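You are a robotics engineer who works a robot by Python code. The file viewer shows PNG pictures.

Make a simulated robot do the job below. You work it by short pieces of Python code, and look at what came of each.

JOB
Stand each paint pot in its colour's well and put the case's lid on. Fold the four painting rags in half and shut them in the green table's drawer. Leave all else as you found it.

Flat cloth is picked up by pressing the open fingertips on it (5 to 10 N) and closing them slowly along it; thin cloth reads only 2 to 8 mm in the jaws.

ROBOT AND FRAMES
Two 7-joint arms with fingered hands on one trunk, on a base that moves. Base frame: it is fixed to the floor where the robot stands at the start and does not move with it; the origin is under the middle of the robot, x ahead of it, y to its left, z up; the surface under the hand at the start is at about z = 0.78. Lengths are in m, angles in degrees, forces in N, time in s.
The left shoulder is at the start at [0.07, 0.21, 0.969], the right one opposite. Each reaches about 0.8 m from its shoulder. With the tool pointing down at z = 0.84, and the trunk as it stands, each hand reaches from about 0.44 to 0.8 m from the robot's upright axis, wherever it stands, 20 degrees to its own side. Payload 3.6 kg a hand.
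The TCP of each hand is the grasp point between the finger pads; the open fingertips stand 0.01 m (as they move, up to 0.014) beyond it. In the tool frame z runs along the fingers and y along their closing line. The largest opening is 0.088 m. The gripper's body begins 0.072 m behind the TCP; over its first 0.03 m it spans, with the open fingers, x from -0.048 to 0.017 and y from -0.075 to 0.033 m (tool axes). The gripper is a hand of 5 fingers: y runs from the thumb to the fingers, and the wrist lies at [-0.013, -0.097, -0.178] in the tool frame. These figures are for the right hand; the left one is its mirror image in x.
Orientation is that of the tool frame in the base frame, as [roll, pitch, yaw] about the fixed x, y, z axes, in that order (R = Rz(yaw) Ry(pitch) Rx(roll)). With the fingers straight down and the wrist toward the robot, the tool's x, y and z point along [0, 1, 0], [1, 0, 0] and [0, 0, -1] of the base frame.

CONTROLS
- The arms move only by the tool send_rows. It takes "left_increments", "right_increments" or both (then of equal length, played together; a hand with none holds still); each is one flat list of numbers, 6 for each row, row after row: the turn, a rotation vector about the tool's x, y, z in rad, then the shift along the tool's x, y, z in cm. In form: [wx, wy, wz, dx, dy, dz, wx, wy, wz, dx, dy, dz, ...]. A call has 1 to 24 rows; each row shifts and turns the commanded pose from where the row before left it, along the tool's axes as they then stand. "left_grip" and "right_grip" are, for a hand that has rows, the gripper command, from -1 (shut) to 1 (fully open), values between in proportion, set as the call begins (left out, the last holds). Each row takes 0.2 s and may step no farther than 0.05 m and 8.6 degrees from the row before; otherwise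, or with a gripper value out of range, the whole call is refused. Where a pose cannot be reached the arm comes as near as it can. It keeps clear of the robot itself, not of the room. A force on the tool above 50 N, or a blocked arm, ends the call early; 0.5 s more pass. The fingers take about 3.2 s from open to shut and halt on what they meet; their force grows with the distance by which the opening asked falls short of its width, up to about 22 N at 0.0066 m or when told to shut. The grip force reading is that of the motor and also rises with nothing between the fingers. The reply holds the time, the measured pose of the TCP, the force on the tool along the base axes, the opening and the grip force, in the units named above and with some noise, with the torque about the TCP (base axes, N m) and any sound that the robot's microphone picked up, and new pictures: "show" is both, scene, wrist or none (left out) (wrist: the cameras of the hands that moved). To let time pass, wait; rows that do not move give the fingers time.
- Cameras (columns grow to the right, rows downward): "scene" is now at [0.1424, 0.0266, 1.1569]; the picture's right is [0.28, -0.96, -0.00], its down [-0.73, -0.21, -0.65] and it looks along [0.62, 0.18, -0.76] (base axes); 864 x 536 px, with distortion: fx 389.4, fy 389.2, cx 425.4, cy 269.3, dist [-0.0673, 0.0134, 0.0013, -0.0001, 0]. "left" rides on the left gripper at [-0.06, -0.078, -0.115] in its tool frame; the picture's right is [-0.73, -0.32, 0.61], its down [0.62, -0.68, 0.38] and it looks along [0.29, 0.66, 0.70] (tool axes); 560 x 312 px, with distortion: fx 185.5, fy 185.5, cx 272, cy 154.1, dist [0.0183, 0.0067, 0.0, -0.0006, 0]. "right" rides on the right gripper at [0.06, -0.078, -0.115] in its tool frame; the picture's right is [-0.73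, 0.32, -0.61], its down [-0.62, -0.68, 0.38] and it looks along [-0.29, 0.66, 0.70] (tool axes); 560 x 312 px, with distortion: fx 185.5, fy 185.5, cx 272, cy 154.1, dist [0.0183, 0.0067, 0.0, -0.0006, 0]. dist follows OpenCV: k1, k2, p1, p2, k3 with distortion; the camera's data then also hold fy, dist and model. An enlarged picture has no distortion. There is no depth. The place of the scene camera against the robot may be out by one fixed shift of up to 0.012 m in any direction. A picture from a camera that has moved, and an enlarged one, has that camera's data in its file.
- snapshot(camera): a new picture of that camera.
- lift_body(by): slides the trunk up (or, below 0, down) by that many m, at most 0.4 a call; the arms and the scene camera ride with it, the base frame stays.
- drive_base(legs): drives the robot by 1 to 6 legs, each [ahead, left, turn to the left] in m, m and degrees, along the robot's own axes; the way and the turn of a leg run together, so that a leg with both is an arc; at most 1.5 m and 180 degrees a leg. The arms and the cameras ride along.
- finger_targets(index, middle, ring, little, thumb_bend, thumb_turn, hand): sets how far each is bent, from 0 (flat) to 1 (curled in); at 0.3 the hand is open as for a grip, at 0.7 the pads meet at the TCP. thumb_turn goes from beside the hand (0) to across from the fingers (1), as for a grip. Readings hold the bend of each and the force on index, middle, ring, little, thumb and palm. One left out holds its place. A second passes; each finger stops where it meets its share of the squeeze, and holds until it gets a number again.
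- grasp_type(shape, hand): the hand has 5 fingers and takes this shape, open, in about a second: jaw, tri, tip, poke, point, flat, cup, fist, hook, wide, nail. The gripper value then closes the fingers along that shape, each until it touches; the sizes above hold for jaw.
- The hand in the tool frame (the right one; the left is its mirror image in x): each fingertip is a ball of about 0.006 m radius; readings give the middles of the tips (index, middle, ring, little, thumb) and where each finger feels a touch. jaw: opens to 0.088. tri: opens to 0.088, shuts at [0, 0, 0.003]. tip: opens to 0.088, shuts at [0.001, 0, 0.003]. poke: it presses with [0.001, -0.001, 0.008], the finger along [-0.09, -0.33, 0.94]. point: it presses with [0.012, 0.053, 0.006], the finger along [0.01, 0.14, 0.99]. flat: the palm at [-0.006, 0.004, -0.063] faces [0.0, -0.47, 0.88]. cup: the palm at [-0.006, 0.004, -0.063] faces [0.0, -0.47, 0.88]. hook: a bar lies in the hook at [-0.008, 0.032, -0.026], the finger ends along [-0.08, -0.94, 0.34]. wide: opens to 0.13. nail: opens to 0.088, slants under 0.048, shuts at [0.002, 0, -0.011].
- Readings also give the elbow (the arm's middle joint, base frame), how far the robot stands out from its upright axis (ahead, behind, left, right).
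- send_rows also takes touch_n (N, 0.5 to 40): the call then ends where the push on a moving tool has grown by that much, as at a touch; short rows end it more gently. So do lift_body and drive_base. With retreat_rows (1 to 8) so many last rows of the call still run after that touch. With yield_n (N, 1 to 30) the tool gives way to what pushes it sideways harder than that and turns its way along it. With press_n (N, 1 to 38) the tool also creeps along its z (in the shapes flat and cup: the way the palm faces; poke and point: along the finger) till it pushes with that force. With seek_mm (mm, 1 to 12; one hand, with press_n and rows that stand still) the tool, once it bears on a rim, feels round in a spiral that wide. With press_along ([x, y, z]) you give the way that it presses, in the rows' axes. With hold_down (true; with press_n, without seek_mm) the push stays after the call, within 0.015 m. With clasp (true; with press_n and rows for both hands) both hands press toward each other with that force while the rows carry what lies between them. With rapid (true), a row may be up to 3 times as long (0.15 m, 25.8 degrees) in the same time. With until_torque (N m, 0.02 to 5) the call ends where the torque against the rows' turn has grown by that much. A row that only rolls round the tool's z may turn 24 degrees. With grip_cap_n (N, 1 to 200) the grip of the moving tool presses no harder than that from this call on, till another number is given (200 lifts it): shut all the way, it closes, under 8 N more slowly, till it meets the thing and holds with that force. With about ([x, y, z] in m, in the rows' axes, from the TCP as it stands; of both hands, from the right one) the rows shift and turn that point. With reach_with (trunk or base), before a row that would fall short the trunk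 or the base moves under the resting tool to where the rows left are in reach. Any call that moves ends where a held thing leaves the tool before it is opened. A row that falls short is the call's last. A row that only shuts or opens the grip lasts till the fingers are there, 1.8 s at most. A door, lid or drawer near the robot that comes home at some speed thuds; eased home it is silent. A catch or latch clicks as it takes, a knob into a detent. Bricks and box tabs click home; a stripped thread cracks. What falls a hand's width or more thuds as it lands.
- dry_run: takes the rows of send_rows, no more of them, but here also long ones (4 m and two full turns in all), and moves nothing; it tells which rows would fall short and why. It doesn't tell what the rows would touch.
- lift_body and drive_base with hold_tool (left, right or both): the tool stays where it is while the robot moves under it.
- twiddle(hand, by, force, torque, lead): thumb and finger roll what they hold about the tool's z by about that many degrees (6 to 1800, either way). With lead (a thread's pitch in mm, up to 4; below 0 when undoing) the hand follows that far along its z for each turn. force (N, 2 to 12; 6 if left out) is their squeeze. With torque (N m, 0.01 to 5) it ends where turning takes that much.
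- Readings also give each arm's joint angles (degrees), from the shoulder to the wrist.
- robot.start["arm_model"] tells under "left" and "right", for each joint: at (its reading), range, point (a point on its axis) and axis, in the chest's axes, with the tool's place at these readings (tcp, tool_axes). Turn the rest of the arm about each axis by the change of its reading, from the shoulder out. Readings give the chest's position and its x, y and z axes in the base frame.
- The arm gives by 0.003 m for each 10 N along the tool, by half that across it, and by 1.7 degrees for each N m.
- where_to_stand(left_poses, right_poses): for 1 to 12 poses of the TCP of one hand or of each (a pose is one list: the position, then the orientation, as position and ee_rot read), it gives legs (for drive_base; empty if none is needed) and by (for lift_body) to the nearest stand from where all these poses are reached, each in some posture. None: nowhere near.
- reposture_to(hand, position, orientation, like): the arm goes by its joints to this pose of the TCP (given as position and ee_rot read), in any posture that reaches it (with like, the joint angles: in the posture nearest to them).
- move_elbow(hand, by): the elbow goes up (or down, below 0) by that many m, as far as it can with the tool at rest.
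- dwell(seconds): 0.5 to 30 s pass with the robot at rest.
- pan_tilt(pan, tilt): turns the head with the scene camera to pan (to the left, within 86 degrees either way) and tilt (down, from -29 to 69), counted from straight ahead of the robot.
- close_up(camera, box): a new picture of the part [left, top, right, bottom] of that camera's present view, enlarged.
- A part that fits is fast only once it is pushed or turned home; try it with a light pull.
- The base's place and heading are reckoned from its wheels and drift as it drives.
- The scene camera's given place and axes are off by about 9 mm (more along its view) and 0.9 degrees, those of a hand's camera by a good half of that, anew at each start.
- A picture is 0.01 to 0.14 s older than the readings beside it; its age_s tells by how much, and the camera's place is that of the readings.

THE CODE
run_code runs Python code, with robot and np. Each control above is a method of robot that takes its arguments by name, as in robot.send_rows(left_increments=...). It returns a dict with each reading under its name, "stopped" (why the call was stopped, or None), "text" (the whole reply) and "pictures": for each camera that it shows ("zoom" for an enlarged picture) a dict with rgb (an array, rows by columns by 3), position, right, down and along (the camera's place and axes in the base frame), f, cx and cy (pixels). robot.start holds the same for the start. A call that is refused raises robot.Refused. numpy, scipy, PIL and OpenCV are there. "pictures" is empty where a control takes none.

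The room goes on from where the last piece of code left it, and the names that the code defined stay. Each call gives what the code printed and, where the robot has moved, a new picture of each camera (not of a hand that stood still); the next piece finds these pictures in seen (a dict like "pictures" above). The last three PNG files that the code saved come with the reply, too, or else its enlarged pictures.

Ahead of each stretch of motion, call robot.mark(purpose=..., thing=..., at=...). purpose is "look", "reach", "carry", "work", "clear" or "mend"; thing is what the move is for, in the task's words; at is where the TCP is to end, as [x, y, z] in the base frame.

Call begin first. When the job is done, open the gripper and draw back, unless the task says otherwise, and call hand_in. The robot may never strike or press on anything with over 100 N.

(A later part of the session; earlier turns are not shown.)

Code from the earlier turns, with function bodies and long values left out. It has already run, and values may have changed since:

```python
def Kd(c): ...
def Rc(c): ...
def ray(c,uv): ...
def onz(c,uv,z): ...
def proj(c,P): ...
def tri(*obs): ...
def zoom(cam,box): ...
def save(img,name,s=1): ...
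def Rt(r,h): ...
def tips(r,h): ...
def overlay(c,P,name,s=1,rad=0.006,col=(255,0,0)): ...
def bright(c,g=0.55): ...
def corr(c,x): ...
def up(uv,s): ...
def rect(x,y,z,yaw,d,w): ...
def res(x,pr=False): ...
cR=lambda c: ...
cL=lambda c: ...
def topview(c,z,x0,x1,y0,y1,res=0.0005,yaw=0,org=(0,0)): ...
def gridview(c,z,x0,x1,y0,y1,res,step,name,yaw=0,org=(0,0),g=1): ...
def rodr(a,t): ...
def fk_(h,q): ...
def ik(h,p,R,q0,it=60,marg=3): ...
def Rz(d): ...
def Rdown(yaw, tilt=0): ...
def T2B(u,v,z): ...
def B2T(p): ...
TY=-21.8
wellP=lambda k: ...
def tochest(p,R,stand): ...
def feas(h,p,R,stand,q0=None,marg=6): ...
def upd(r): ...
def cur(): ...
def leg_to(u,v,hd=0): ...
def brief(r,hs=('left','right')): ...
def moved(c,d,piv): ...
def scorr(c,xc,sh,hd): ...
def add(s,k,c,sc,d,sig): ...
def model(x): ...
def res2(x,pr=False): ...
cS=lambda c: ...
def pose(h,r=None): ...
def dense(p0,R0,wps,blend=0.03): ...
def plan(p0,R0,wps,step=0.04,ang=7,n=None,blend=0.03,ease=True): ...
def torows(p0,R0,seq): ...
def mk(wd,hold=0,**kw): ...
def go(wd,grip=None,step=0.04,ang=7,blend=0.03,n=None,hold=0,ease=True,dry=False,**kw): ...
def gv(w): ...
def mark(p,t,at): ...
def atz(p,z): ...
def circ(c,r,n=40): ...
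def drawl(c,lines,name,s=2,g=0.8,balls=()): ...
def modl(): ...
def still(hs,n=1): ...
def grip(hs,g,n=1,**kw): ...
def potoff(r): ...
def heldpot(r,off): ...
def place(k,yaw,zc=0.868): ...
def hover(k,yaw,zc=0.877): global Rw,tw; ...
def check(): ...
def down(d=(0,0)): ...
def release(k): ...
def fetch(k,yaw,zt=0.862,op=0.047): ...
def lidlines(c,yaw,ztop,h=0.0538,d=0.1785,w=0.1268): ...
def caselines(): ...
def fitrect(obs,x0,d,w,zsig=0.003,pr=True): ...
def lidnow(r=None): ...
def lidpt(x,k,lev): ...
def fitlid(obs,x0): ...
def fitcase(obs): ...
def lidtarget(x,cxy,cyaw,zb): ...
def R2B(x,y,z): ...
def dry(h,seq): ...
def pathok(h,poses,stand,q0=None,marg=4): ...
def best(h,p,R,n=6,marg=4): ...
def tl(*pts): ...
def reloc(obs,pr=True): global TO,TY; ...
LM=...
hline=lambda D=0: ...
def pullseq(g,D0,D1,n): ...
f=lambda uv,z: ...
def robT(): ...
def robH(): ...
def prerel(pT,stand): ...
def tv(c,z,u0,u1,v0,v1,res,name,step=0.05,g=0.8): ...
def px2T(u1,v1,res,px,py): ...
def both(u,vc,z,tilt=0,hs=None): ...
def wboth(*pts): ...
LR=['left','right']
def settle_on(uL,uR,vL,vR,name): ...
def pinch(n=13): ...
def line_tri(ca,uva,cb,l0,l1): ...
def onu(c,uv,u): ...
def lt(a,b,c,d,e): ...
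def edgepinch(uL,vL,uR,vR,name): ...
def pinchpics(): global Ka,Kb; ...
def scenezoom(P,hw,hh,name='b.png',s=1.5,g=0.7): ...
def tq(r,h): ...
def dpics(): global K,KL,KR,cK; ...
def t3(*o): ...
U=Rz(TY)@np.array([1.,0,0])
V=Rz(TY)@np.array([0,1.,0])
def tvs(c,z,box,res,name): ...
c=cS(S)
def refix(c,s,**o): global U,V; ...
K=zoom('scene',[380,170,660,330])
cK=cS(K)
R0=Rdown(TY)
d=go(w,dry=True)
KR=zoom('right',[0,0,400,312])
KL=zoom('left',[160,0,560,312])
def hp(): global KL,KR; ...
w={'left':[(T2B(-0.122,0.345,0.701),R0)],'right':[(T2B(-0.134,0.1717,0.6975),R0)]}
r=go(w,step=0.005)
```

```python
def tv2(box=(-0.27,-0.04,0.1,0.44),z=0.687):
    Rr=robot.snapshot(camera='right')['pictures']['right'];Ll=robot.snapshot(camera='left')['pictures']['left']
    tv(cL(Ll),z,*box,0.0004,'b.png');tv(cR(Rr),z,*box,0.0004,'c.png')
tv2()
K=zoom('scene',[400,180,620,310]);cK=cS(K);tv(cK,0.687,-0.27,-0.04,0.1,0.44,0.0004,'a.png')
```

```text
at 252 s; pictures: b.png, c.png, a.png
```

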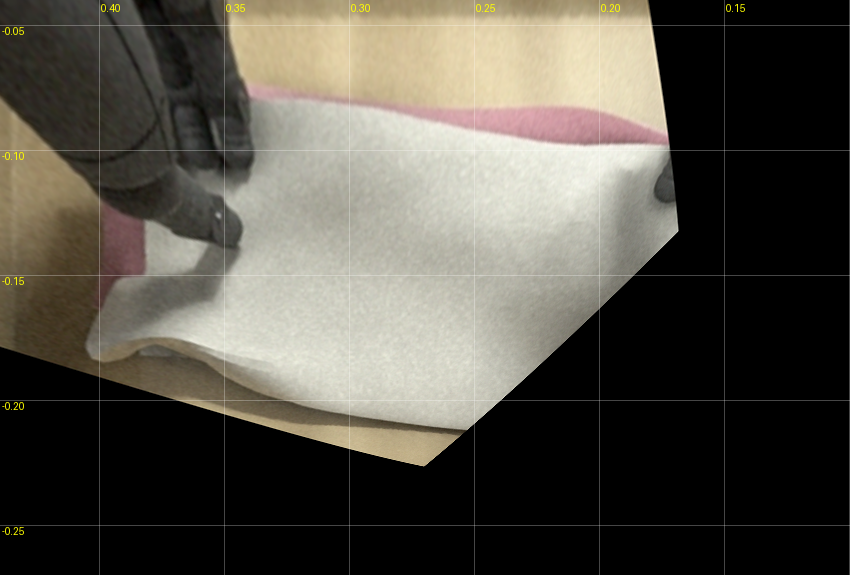

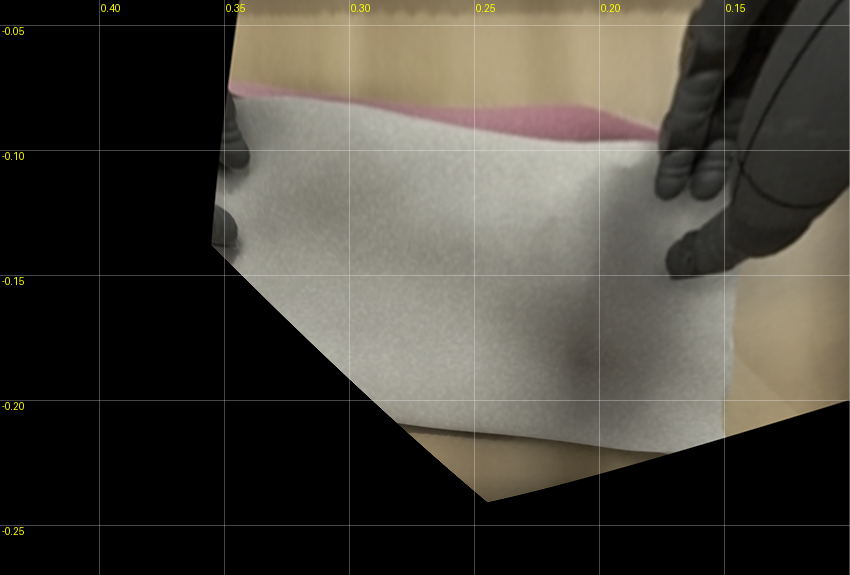

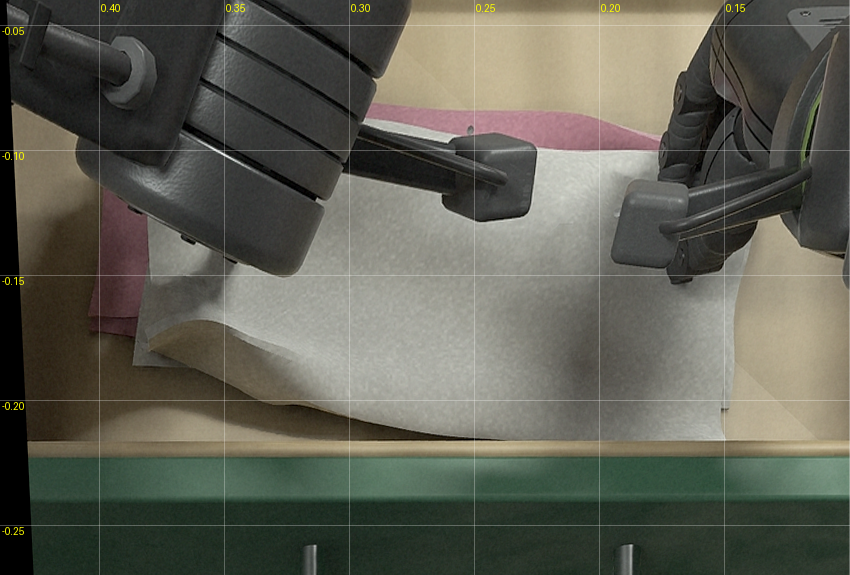

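```python
w={'left':[(T2B(-0.121,0.345,0.701),R0,0.001),(T2B(-0.111,0.345,0.701),R0)],'right':[(T2B(-0.133,0.171,0.7005),R0,0.001),(T2B(-0.121,0.171,0.7005),R0)]}
r=go(w,step=0.004);brief(r)
tv2()
K=zoom('scene',[400,180,620,310]);cK=cS(K);tv(cK,0.687,-0.27,-0.04,0.1,0.44,0.0004,'a.png')
```

```text
t 253.5 stopped None base [0.0425, 0.4601, -21.9] chest [0.046, 0.4576, 1.0513]
  left T [-0.1107  0.3449  0.7011] rot [179.7, 0.2, 67.9] F [-0.6, -0.3, 0.6] w 0.0145 g 0.0 ff [0.0, 0.1, 0.1, 0.0, 0.0, 0.0] q [88.0, 9.0, -119.8, 97.7, 42.1, -67.3, 109.9]
  right T [-0.1207  0.1714  0.7004] rot [179.7, -0.3, 67.8] F [0.0, -0.1, -0.3] w 0.0162 g 0.0 ff [0.1, 0.0, 0.0, 0.0, 0.0, 0.0] q [88.3, 53.2, -122.5, 116.7, -152.0, 54.2, -86.5]
at 254 s; pictures: scene, right, left, b.png, c.png, a.png
```

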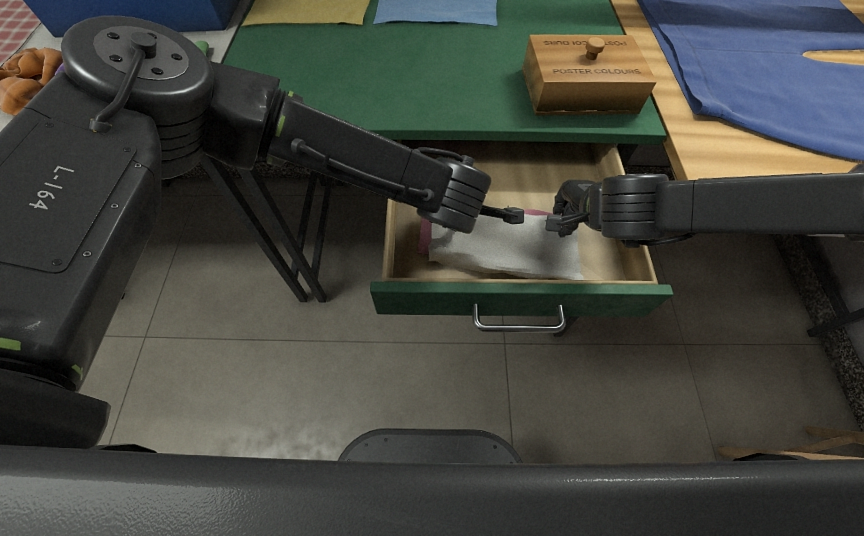

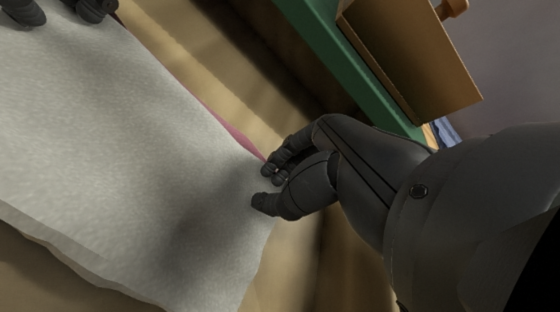

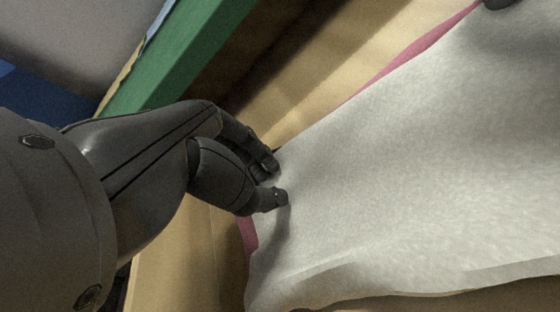

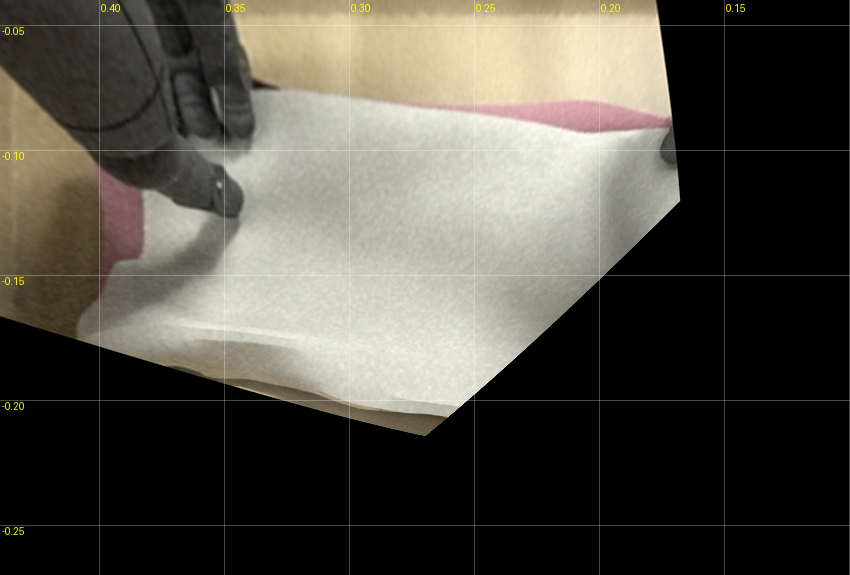

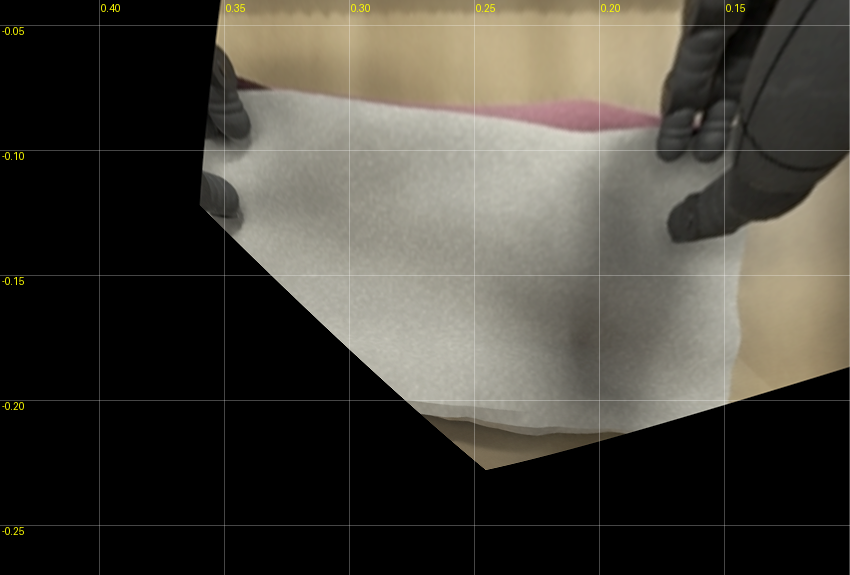

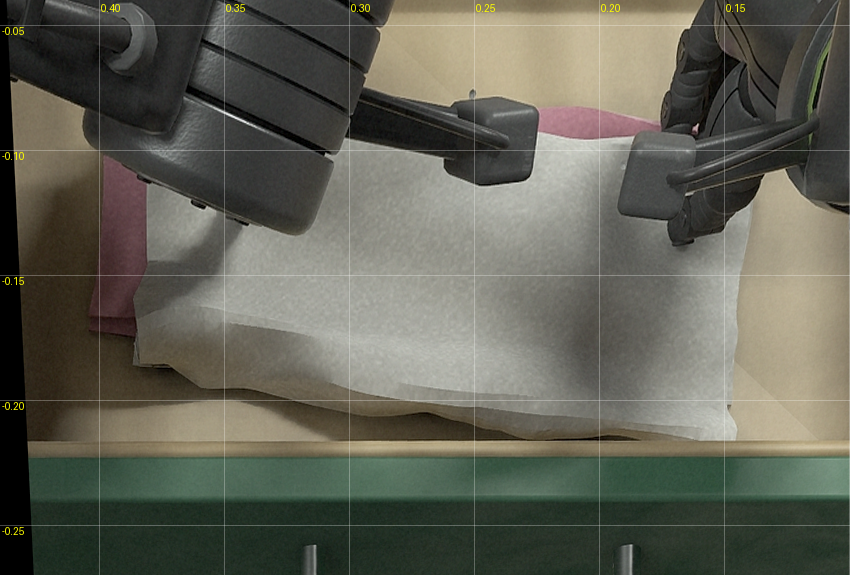

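```python
rt=robT()
w={'left':[(T2B(-0.108,0.345,0.701),R0,0.001),(T2B(-0.107,0.345,0.712),R0)],'right':[(T2B(-0.113,0.171,0.7005),R0,0.001),(T2B(-0.112,0.171,0.712),R0)]}
r=go(w,step=0.006,ease=False)
mark('clear','white painting rag',T2B(rt[0]+0.62,0.472,0.88))
w={'left':[(T2B(-0.107,0.35,0.77),R0,0.03),(T2B(-0.09,0.40,0.87),R0,0.05),(T2B(rt[0]+0.62,0.472,0.88),R0)],
   'right':[(T2B(-0.112,0.172,0.77),R0,0.03),(T2B(-0.09,0.215,0.87),R0,0.05),(T2B(rt[0]+0.62,0.284,0.88),R0)]}
d=go(w,dry=True);print(d[:100]);assert d.startswith('every')
r=go(w,grip=gv(0.056),step=0.035);brief(r)
K=zoom('scene',[400,180,620,310]);cK=cS(K);tv(cK,0.687,-0.27,-0.04,0.1,0.44,0.0003,'a.png');save(bright(K,0.7)['rgb'],'b.png',1.6)
```

```text
every row is in reach
left fingertips at the last pose, as now bent (base frame): [[0.663, 0.305, 0.
t 258.6 stopped None base [0.0425, 0.4601, -21.9] chest [0.047, 0.4583, 1.0505]
  left T [0.0061 0.4717 0.8795] rot [-180.0, -0.2, 67.9] F [-0.1, -0.4, 0.4] w 0.0536 g 0.0 ff [0.1, 0.0, 0.1, 0.0, 0.0, 0.0] q [106.5, 28.6, -111.6, 91.3, 68.2, -60.4, 72.0]
  right T [0.0068 0.2845 0.8806] rot [179.8, 0.0, 68.0] F [0.0, -0.3, -0.2] w 0.0561 g 0.1 ff [0.0, 0.1, 0.1, 0.0, 0.0, 0.0] q [105.6, 29.0, -110.3, 91.5, -112.6, 61.2, -108.2]
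at 259 s; pictures: scene, right, left, a.png, b.png
```

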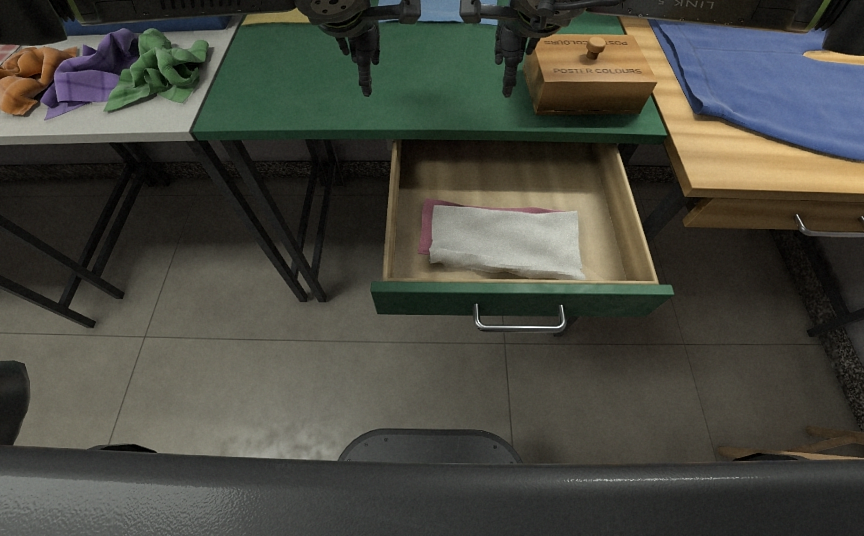

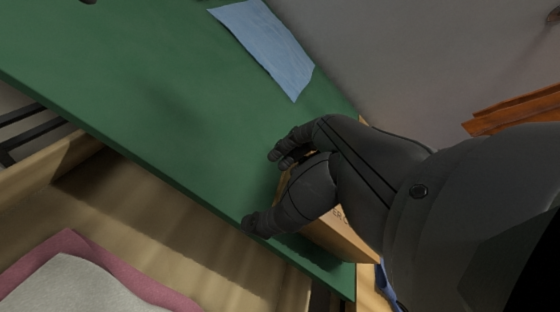

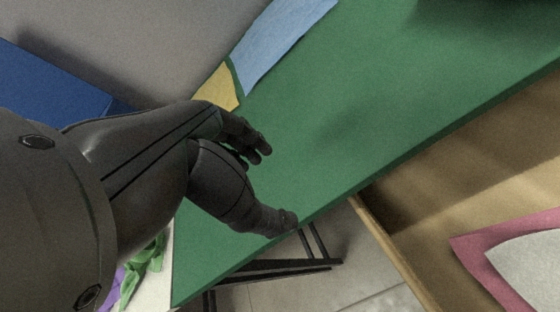

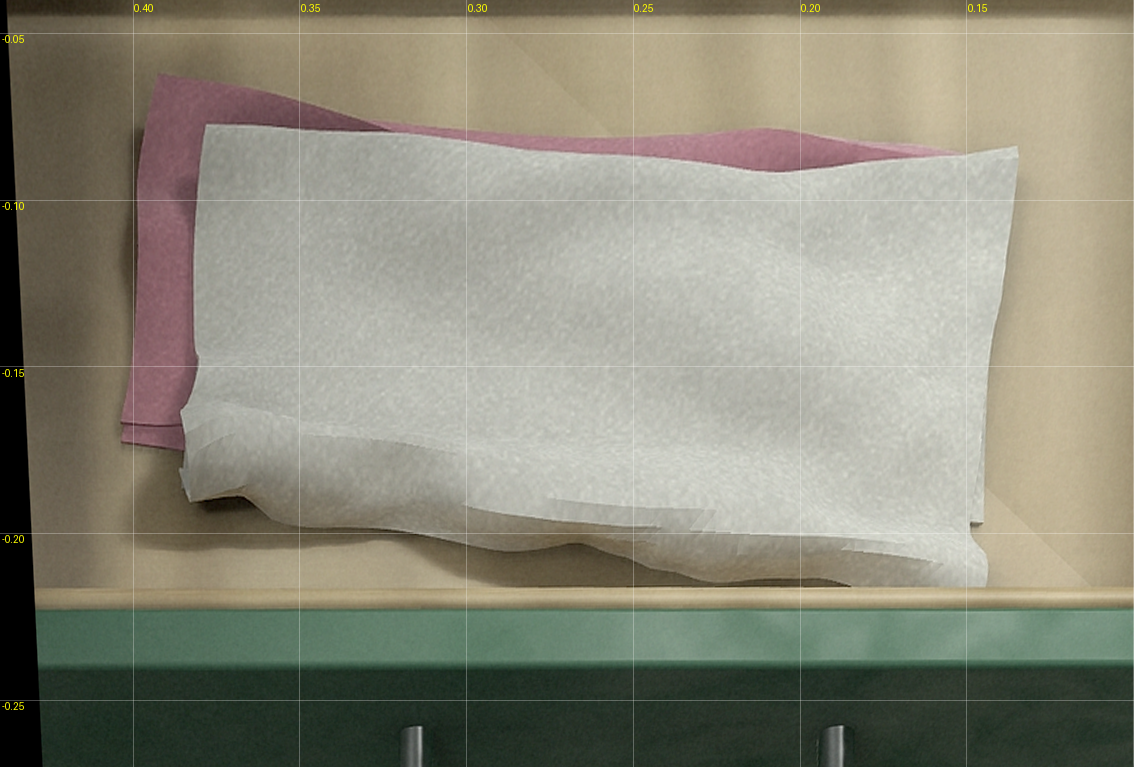

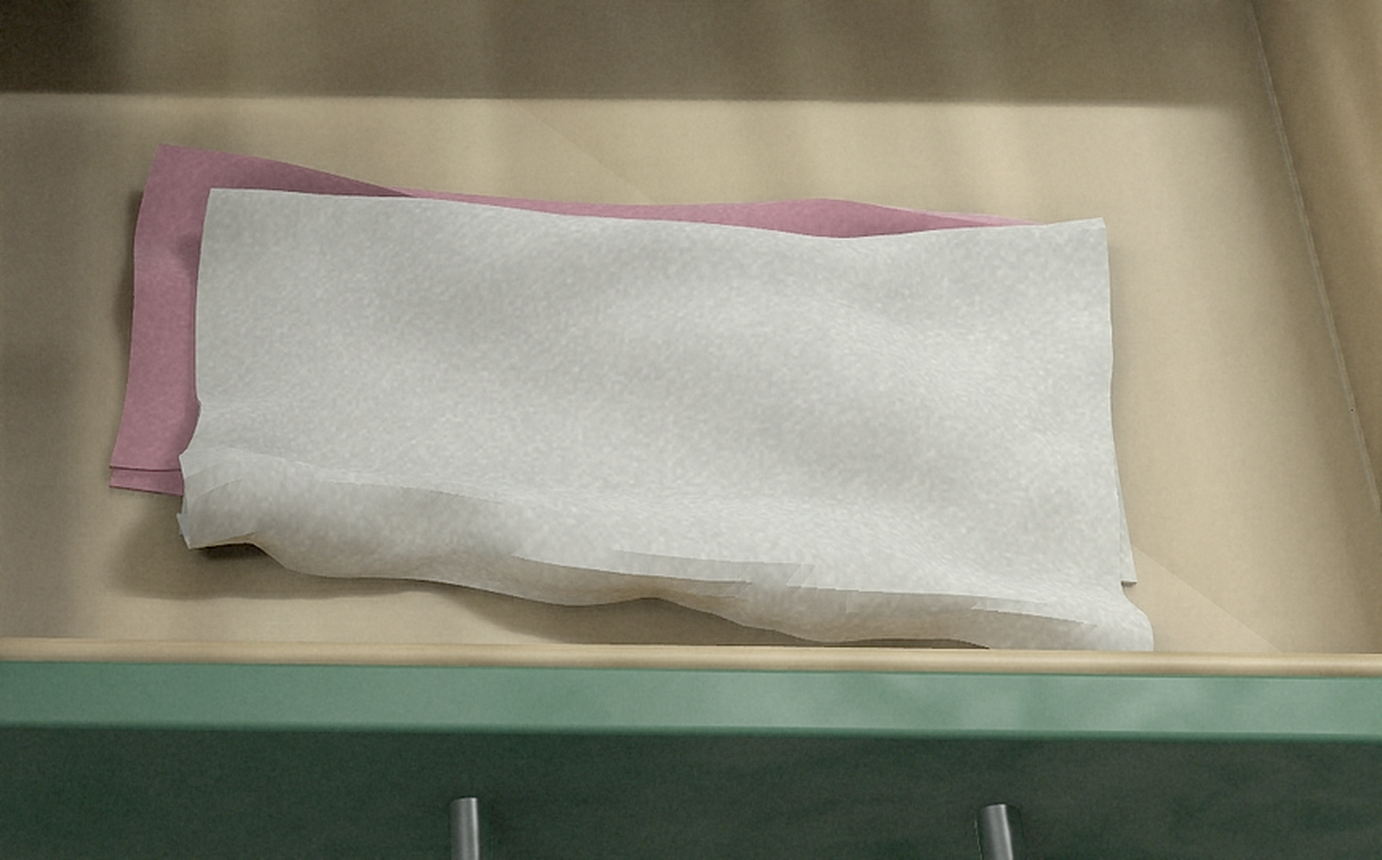

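```python
mark('mend','white painting rag',T2B(-0.12,0.172,0.701))
w={'right':[(T2B(-0.11,0.20,0.86),R0,0.06),(T2B(-0.146,0.172,0.77),R0,0.02),(T2B(-0.146,0.172,0.712),R0)]}
d=go(w,dry=True);print(d[:100]);assert d.startswith('every')
r=go(w,grip=gv(0.016),step=0.035);brief(r,['right'])
Rr=robot.snapshot(camera='right')['pictures']['right'];tv(cR(Rr),0.684,-0.27,-0.04,0.1,0.44,0.0004,'c.png')
KR=zoom('right',[100,130,400,312]);save(bright(KR,0.6)['rgb'],'b.png',2)
```

```text
every row is in reach
right fingertips at the last pose, as now bent (base frame): [[0.431, 0.086, 0
t 261.6 stopped None base [0.0425, 0.4601, -21.9] chest [0.0462, 0.458, 1.0499]
  right T [-0.1463  0.1709  0.7117] rot [180.0, 0.0, 68.0] F [0.4, -0.2, 0.3] w 0.0168 g 0.1 ff [0.0, 0.0, 0.0, 0.0, 0.0, 0.0] q [90.8, 56.0, -124.4, 123.2, -152.7, 57.4, -85.5]
at 262 s; pictures: scene, right, c.png, b.png
```

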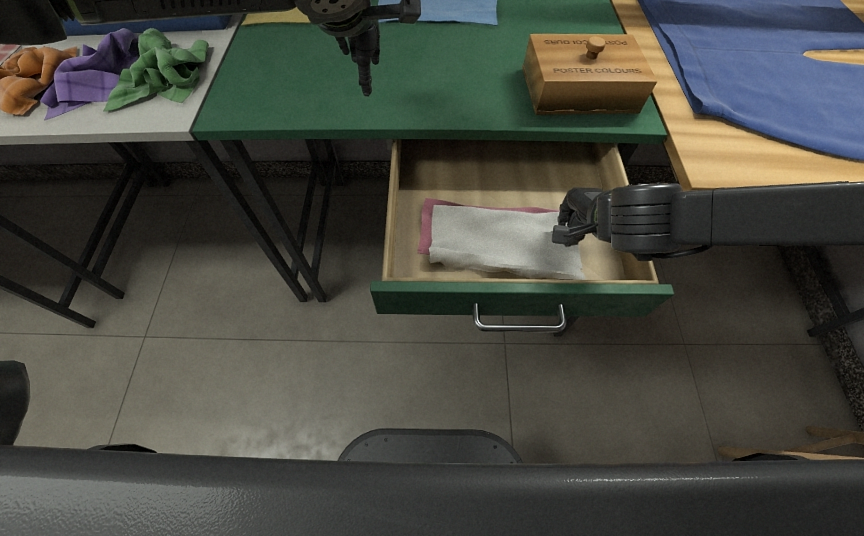

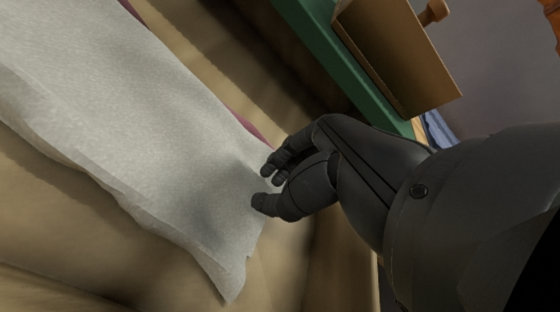

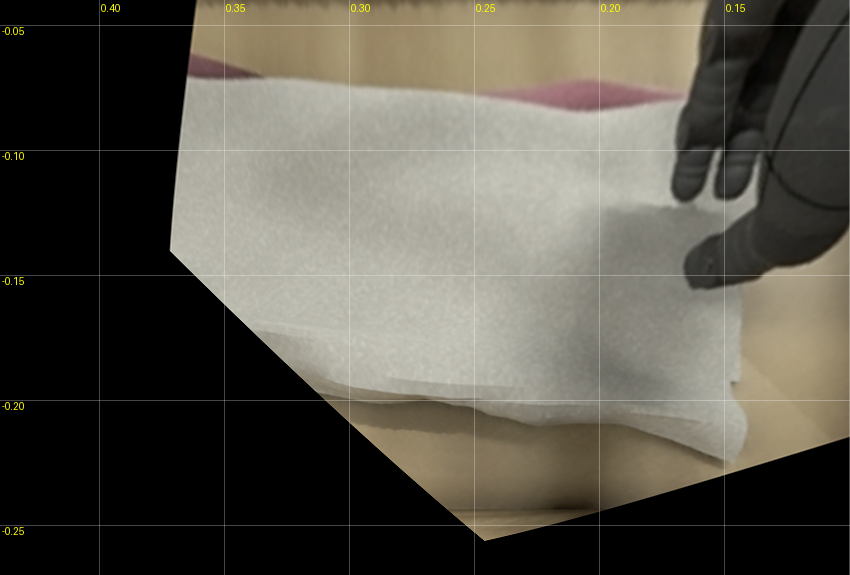

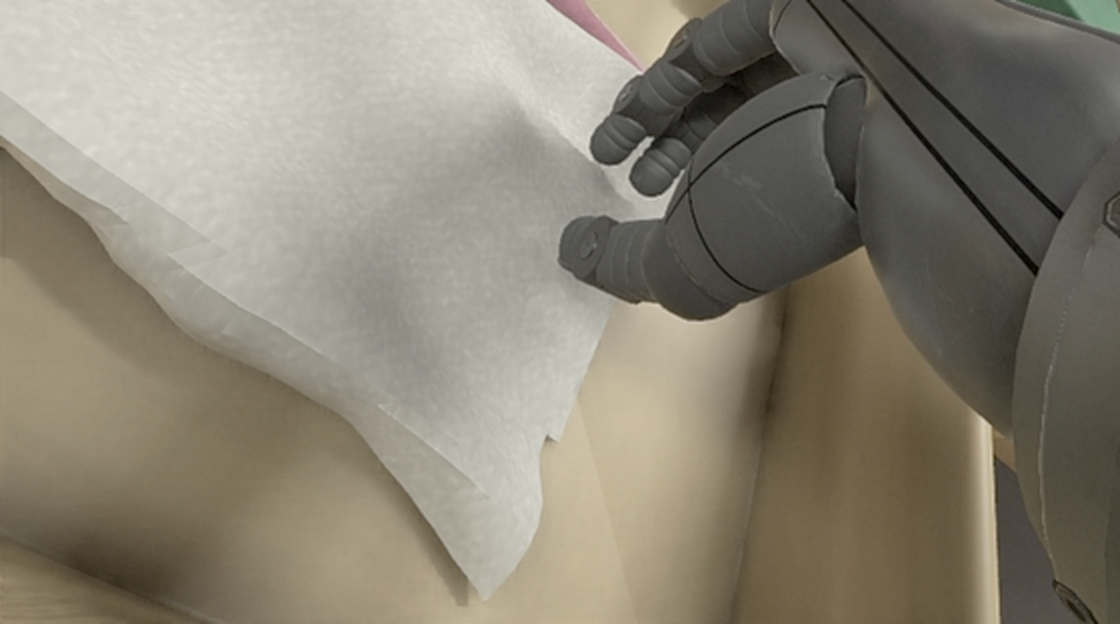

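```python
def chk():
    K=zoom('scene',[480,180,620,290]);tv(cS(K),0.687,-0.24,-0.06,0.11,0.27,0.0003,'a.png')
    Rr=robot.snapshot(camera='right')['pictures']['right'];tv(cR(Rr),0.684,-0.24,-0.06,0.11,0.37,0.0003,'c.png')
r=go({'right':[(T2B(-0.146,0.172,0.7015),R0,0.002),(T2B(-0.133,0.172,0.7012),R0)]},step=0.005,ease=False);brief(r,['right']);chk()
```

```text
t 263.1 stopped None base [0.0425, 0.4601, -21.9] chest [0.0464, 0.458, 1.0499]
  right T [-0.1336  0.1732  0.7016] rot [-179.9, 0.0, 68.0] F [-0.3, 0.5, 0.3] w 0.0168 g 0.0 ff [0.0, 0.0, 0.0, 0.0, 0.0, 0.1] q [89.3, 53.8, -123.9, 119.5, -152.6, 55.7, -85.5]
at 263 s; pictures: scene, right, a.png, c.png
```

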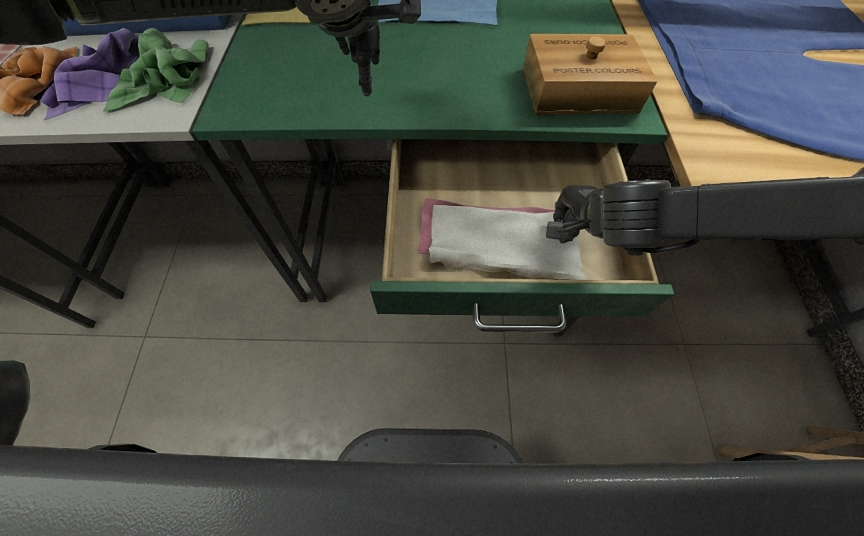

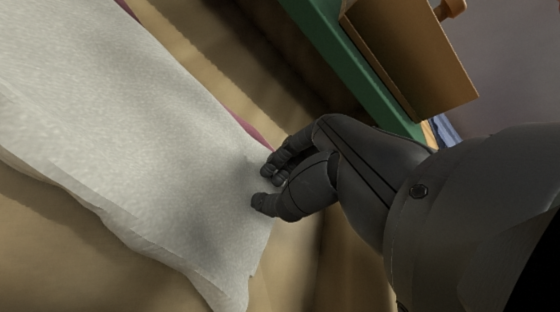

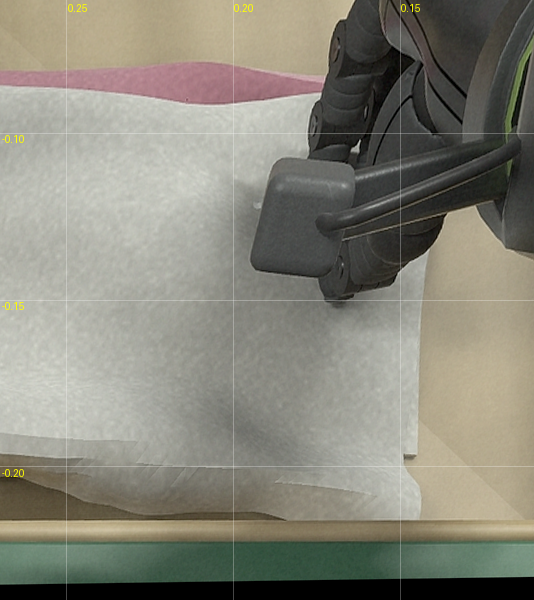

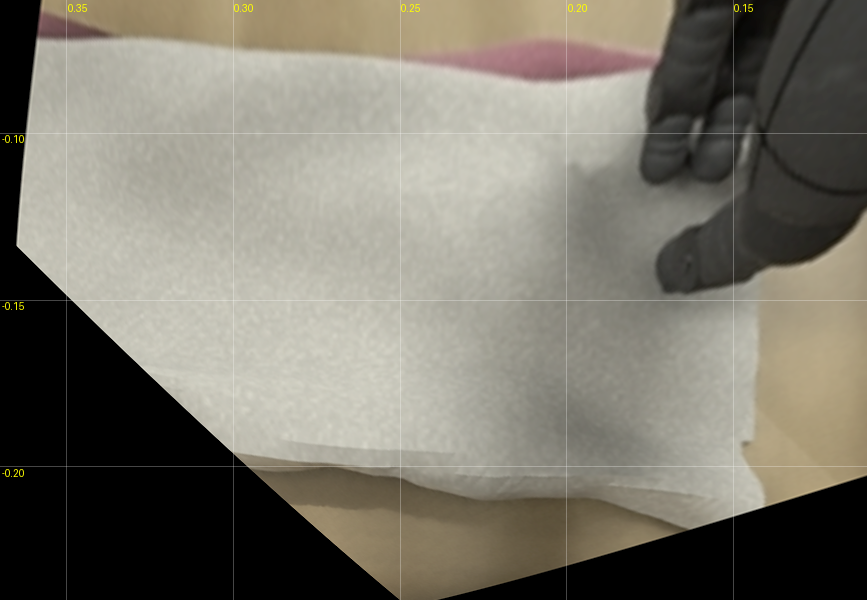

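```python
r=go({'right':[(T2B(-0.133,0.173,0.6992),R0,0.001),(T2B(-0.121,0.173,0.6992),R0)]},step=0.005,ease=False);brief(r,['right']);chk()
```

```text
t 264.1 stopped None base [0.0425, 0.4601, -21.9] chest [0.0464, 0.458, 1.0499]
  right T [-0.1206  0.1724  0.6988] rot [-180.0, 0.0, 68.1] F [-0.5, 0.1, -0.2] w 0.0168 g 0.2 ff [0.0, 0.1, 0.0, 0.0, 0.0, 0.0] q [89.1, 52.6, -123.5, 116.5, -151.4, 54.0, -86.5]
at 264 s; pictures: scene, right, a.png, c.png
```

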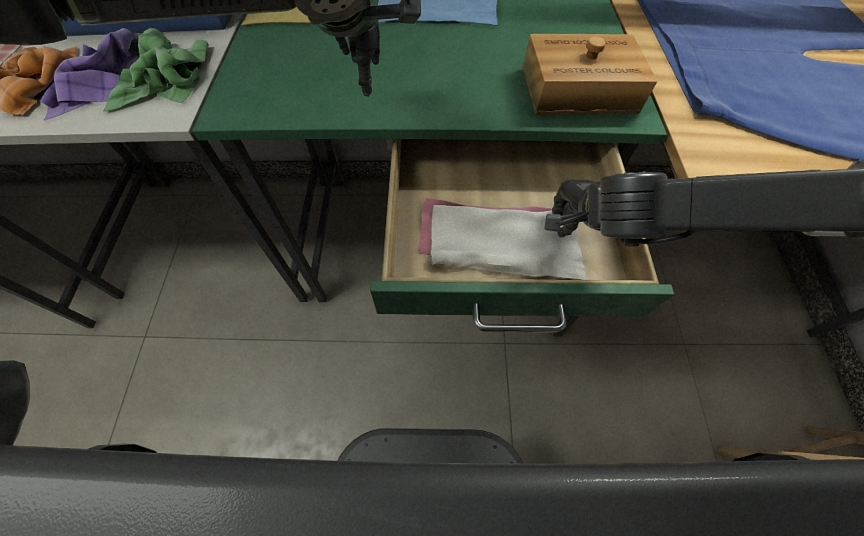

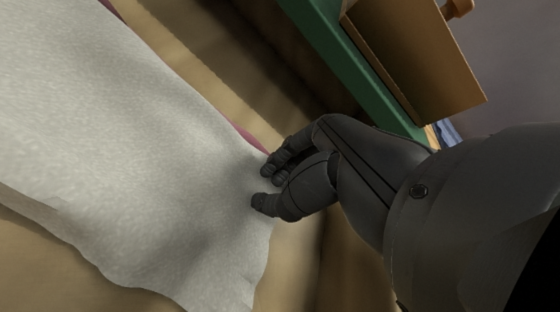

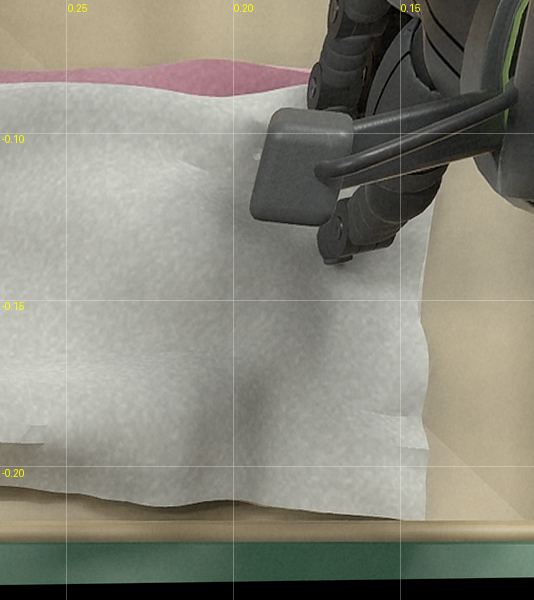

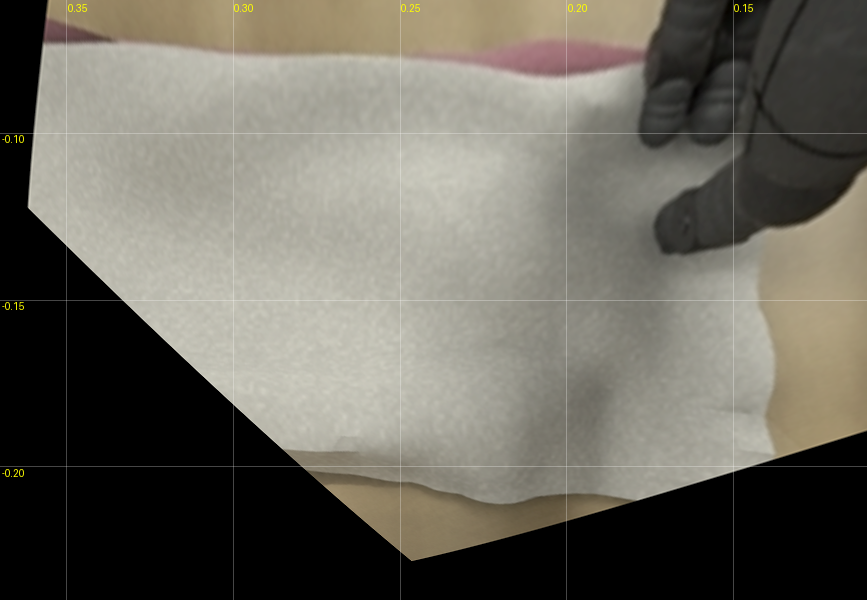

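```python
w={'right':[(T2B(-0.108,0.173,0.6988),Rdown(TY,6))]}
d=go(w,dry=True);print(d[:200])
if d.startswith('every'):
    r=go(w,step=0.004,ang=3,ease=False);brief(r,['right']);chk()
```

```text
every row is in reach
right fingertips at the last pose, as now bent (base frame): [[0.449, 0.08, 0.696], [0.443, 0.066, 0.697], [0.438, 0.055, 0.7], [0.433, 0.042, 0.71], [0.42, 0.087, 0.695]]
t 265.5 stopped None base [0.0425, 0.4601, -21.9] chest [0.0463, 0.458, 1.0499]
  right T [-0.1081  0.1729  0.699 ] rot [174.1, -0.1, 67.8] F [-1.3, 0.3, -0.3] w 0.0168 g 0.1 ff [0.0, 0.0, 0.0, 0.0, 0.1, 0.0] q [86.1, 52.8, -122.1, 116.3, -160.9, 55.3, -81.6]
at 265 s; pictures: scene, right, a.png, c.png
```

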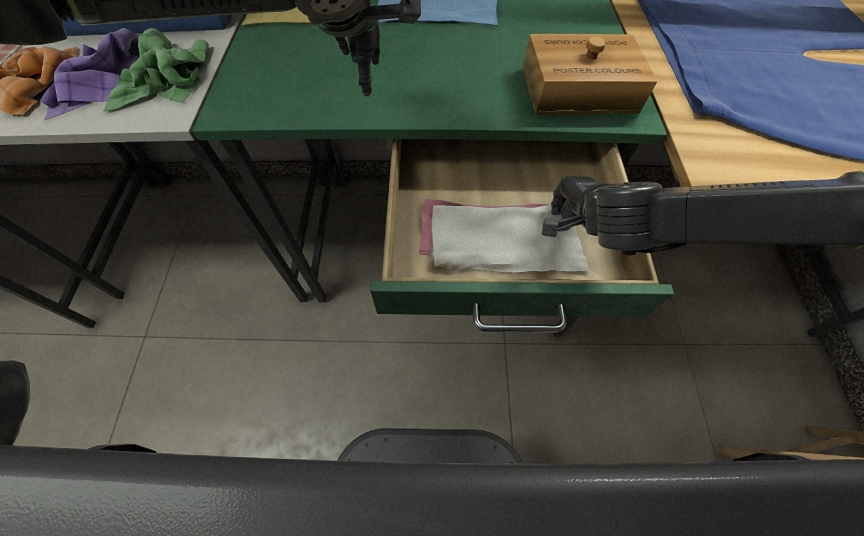

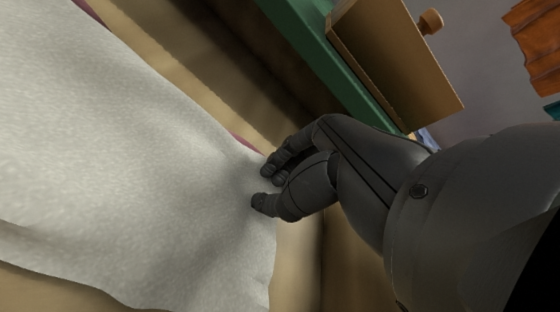

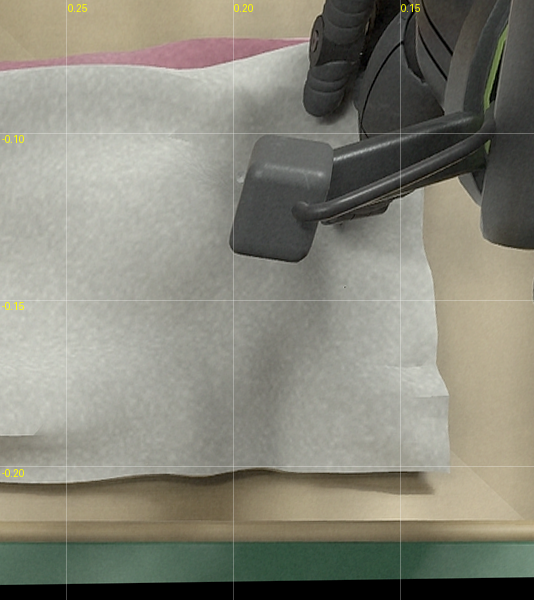

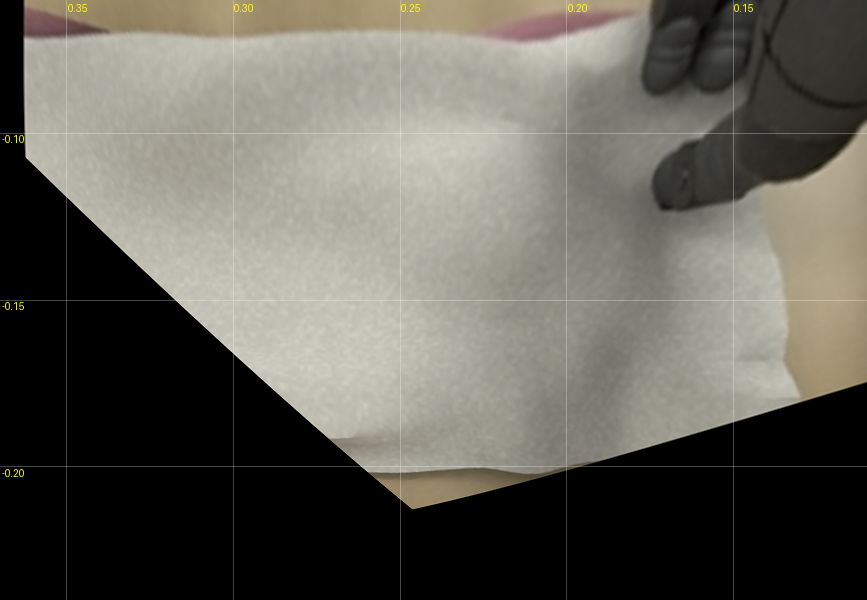

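```python
rt=robT();mark('clear','white painting rag',T2B(rt[0]+0.62,0.284,0.88))
w={'right':[(T2B(-0.108,0.173,0.76),R0,0.03),(T2B(-0.09,0.215,0.87),R0,0.05),(T2B(rt[0]+0.62,0.284,0.88),R0)]}
d=go(w,dry=True);print(d[:100]);assert d.startswith('every')
r=go(w,grip=gv(0.056),step=0.035);brief(r,['right'])
K=zoom('scene',[400,180,620,310]);cK=cS(K);tv(cK,0.687,-0.27,-0.04,0.1,0.44,0.0003,'a.png')
```

```text
every row is in reach
right fingertips at the last pose, as now bent (base frame): [[0.597, 0.14, 0.
t 268.0 stopped None base [0.0425, 0.4601, -21.9] chest [0.0469, 0.4583, 1.0506]
  right T [0.0068 0.2848 0.8807] rot [180.0, 0.0, 67.7] F [-0.5, -0.3, 0.0] w 0.0556 g 0.0 ff [0.0, 0.1, 0.1, 0.1, 0.0, 0.1] q [106.1, 28.7, -111.0, 91.3, -112.1, 60.9, -107.9]
at 268 s; pictures: scene, right, a.png
```

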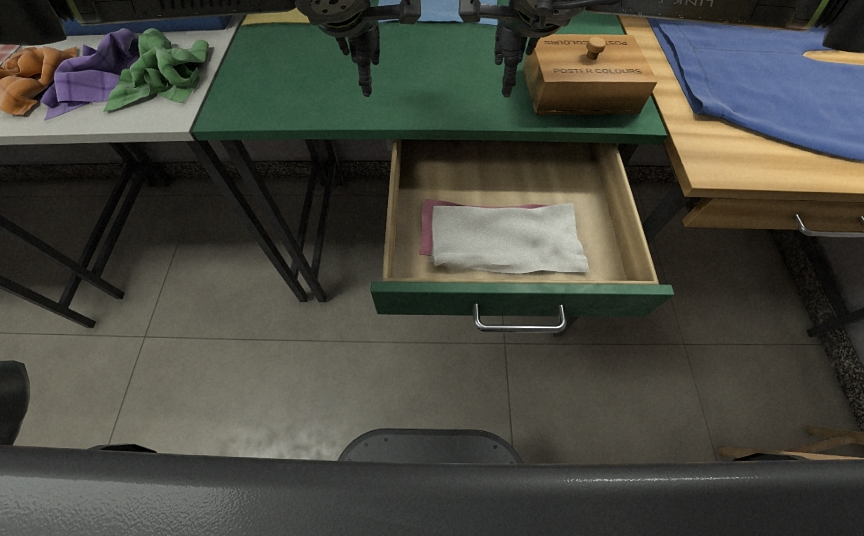

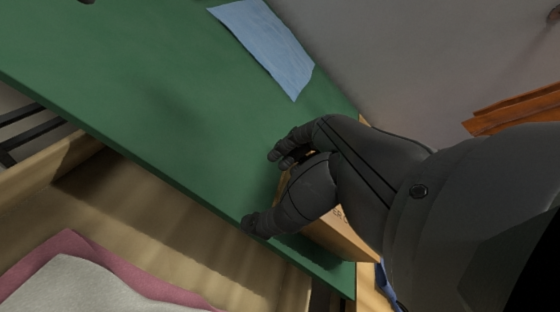

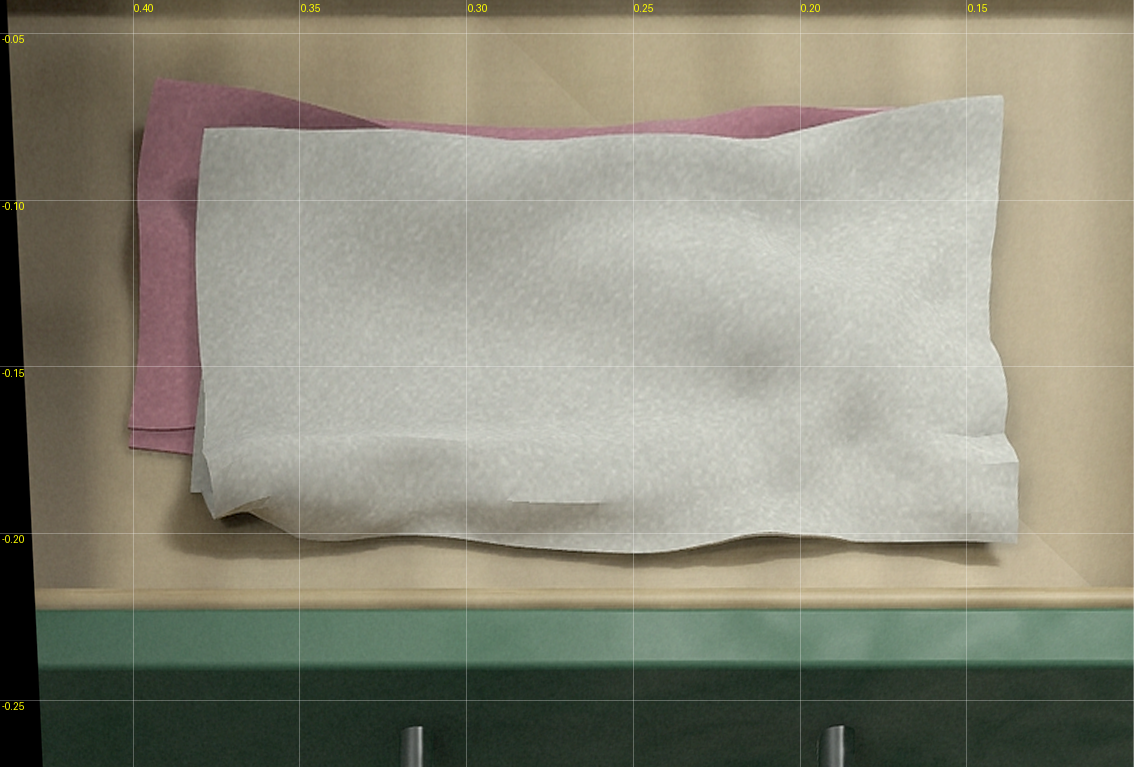

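```python
mark('reach','blue painting rag',T2B(0.333,0.477,0.7925))
r=upd(robot.drive_base(legs=[[0.245,0,0]]));print(robT(),robH())
S=robot.snapshot(camera='scene')['pictures']['scene'];save(bright(S,0.8)['rgb'],'a.png',1.5)
c=cS(S)
for k in ['cFR','cFL']: print(k,proj(c,T2B(*LM[k]))[0]*1.5)
Rr=robot.snapshot(camera='right')['pictures']['right'];Ll=robot.snapshot(camera='left')['pictures']['left']
tvs(cR(Rr),0.781,(0.26,0.4,0.22,0.55),0.0003,'b.png');tvs(cL(Ll),0.781,(0.26,0.4,0.22,0.55),0.0003,'c.png')
```

```text
[-0.3765  0.3796  0.    ] -0.006132695835297852
cFR [1073.9382  392.6856]
cFL [213.8525 387.4444]
at 270 s; pictures: scene, right, left, a.png, b.png, c.png
```

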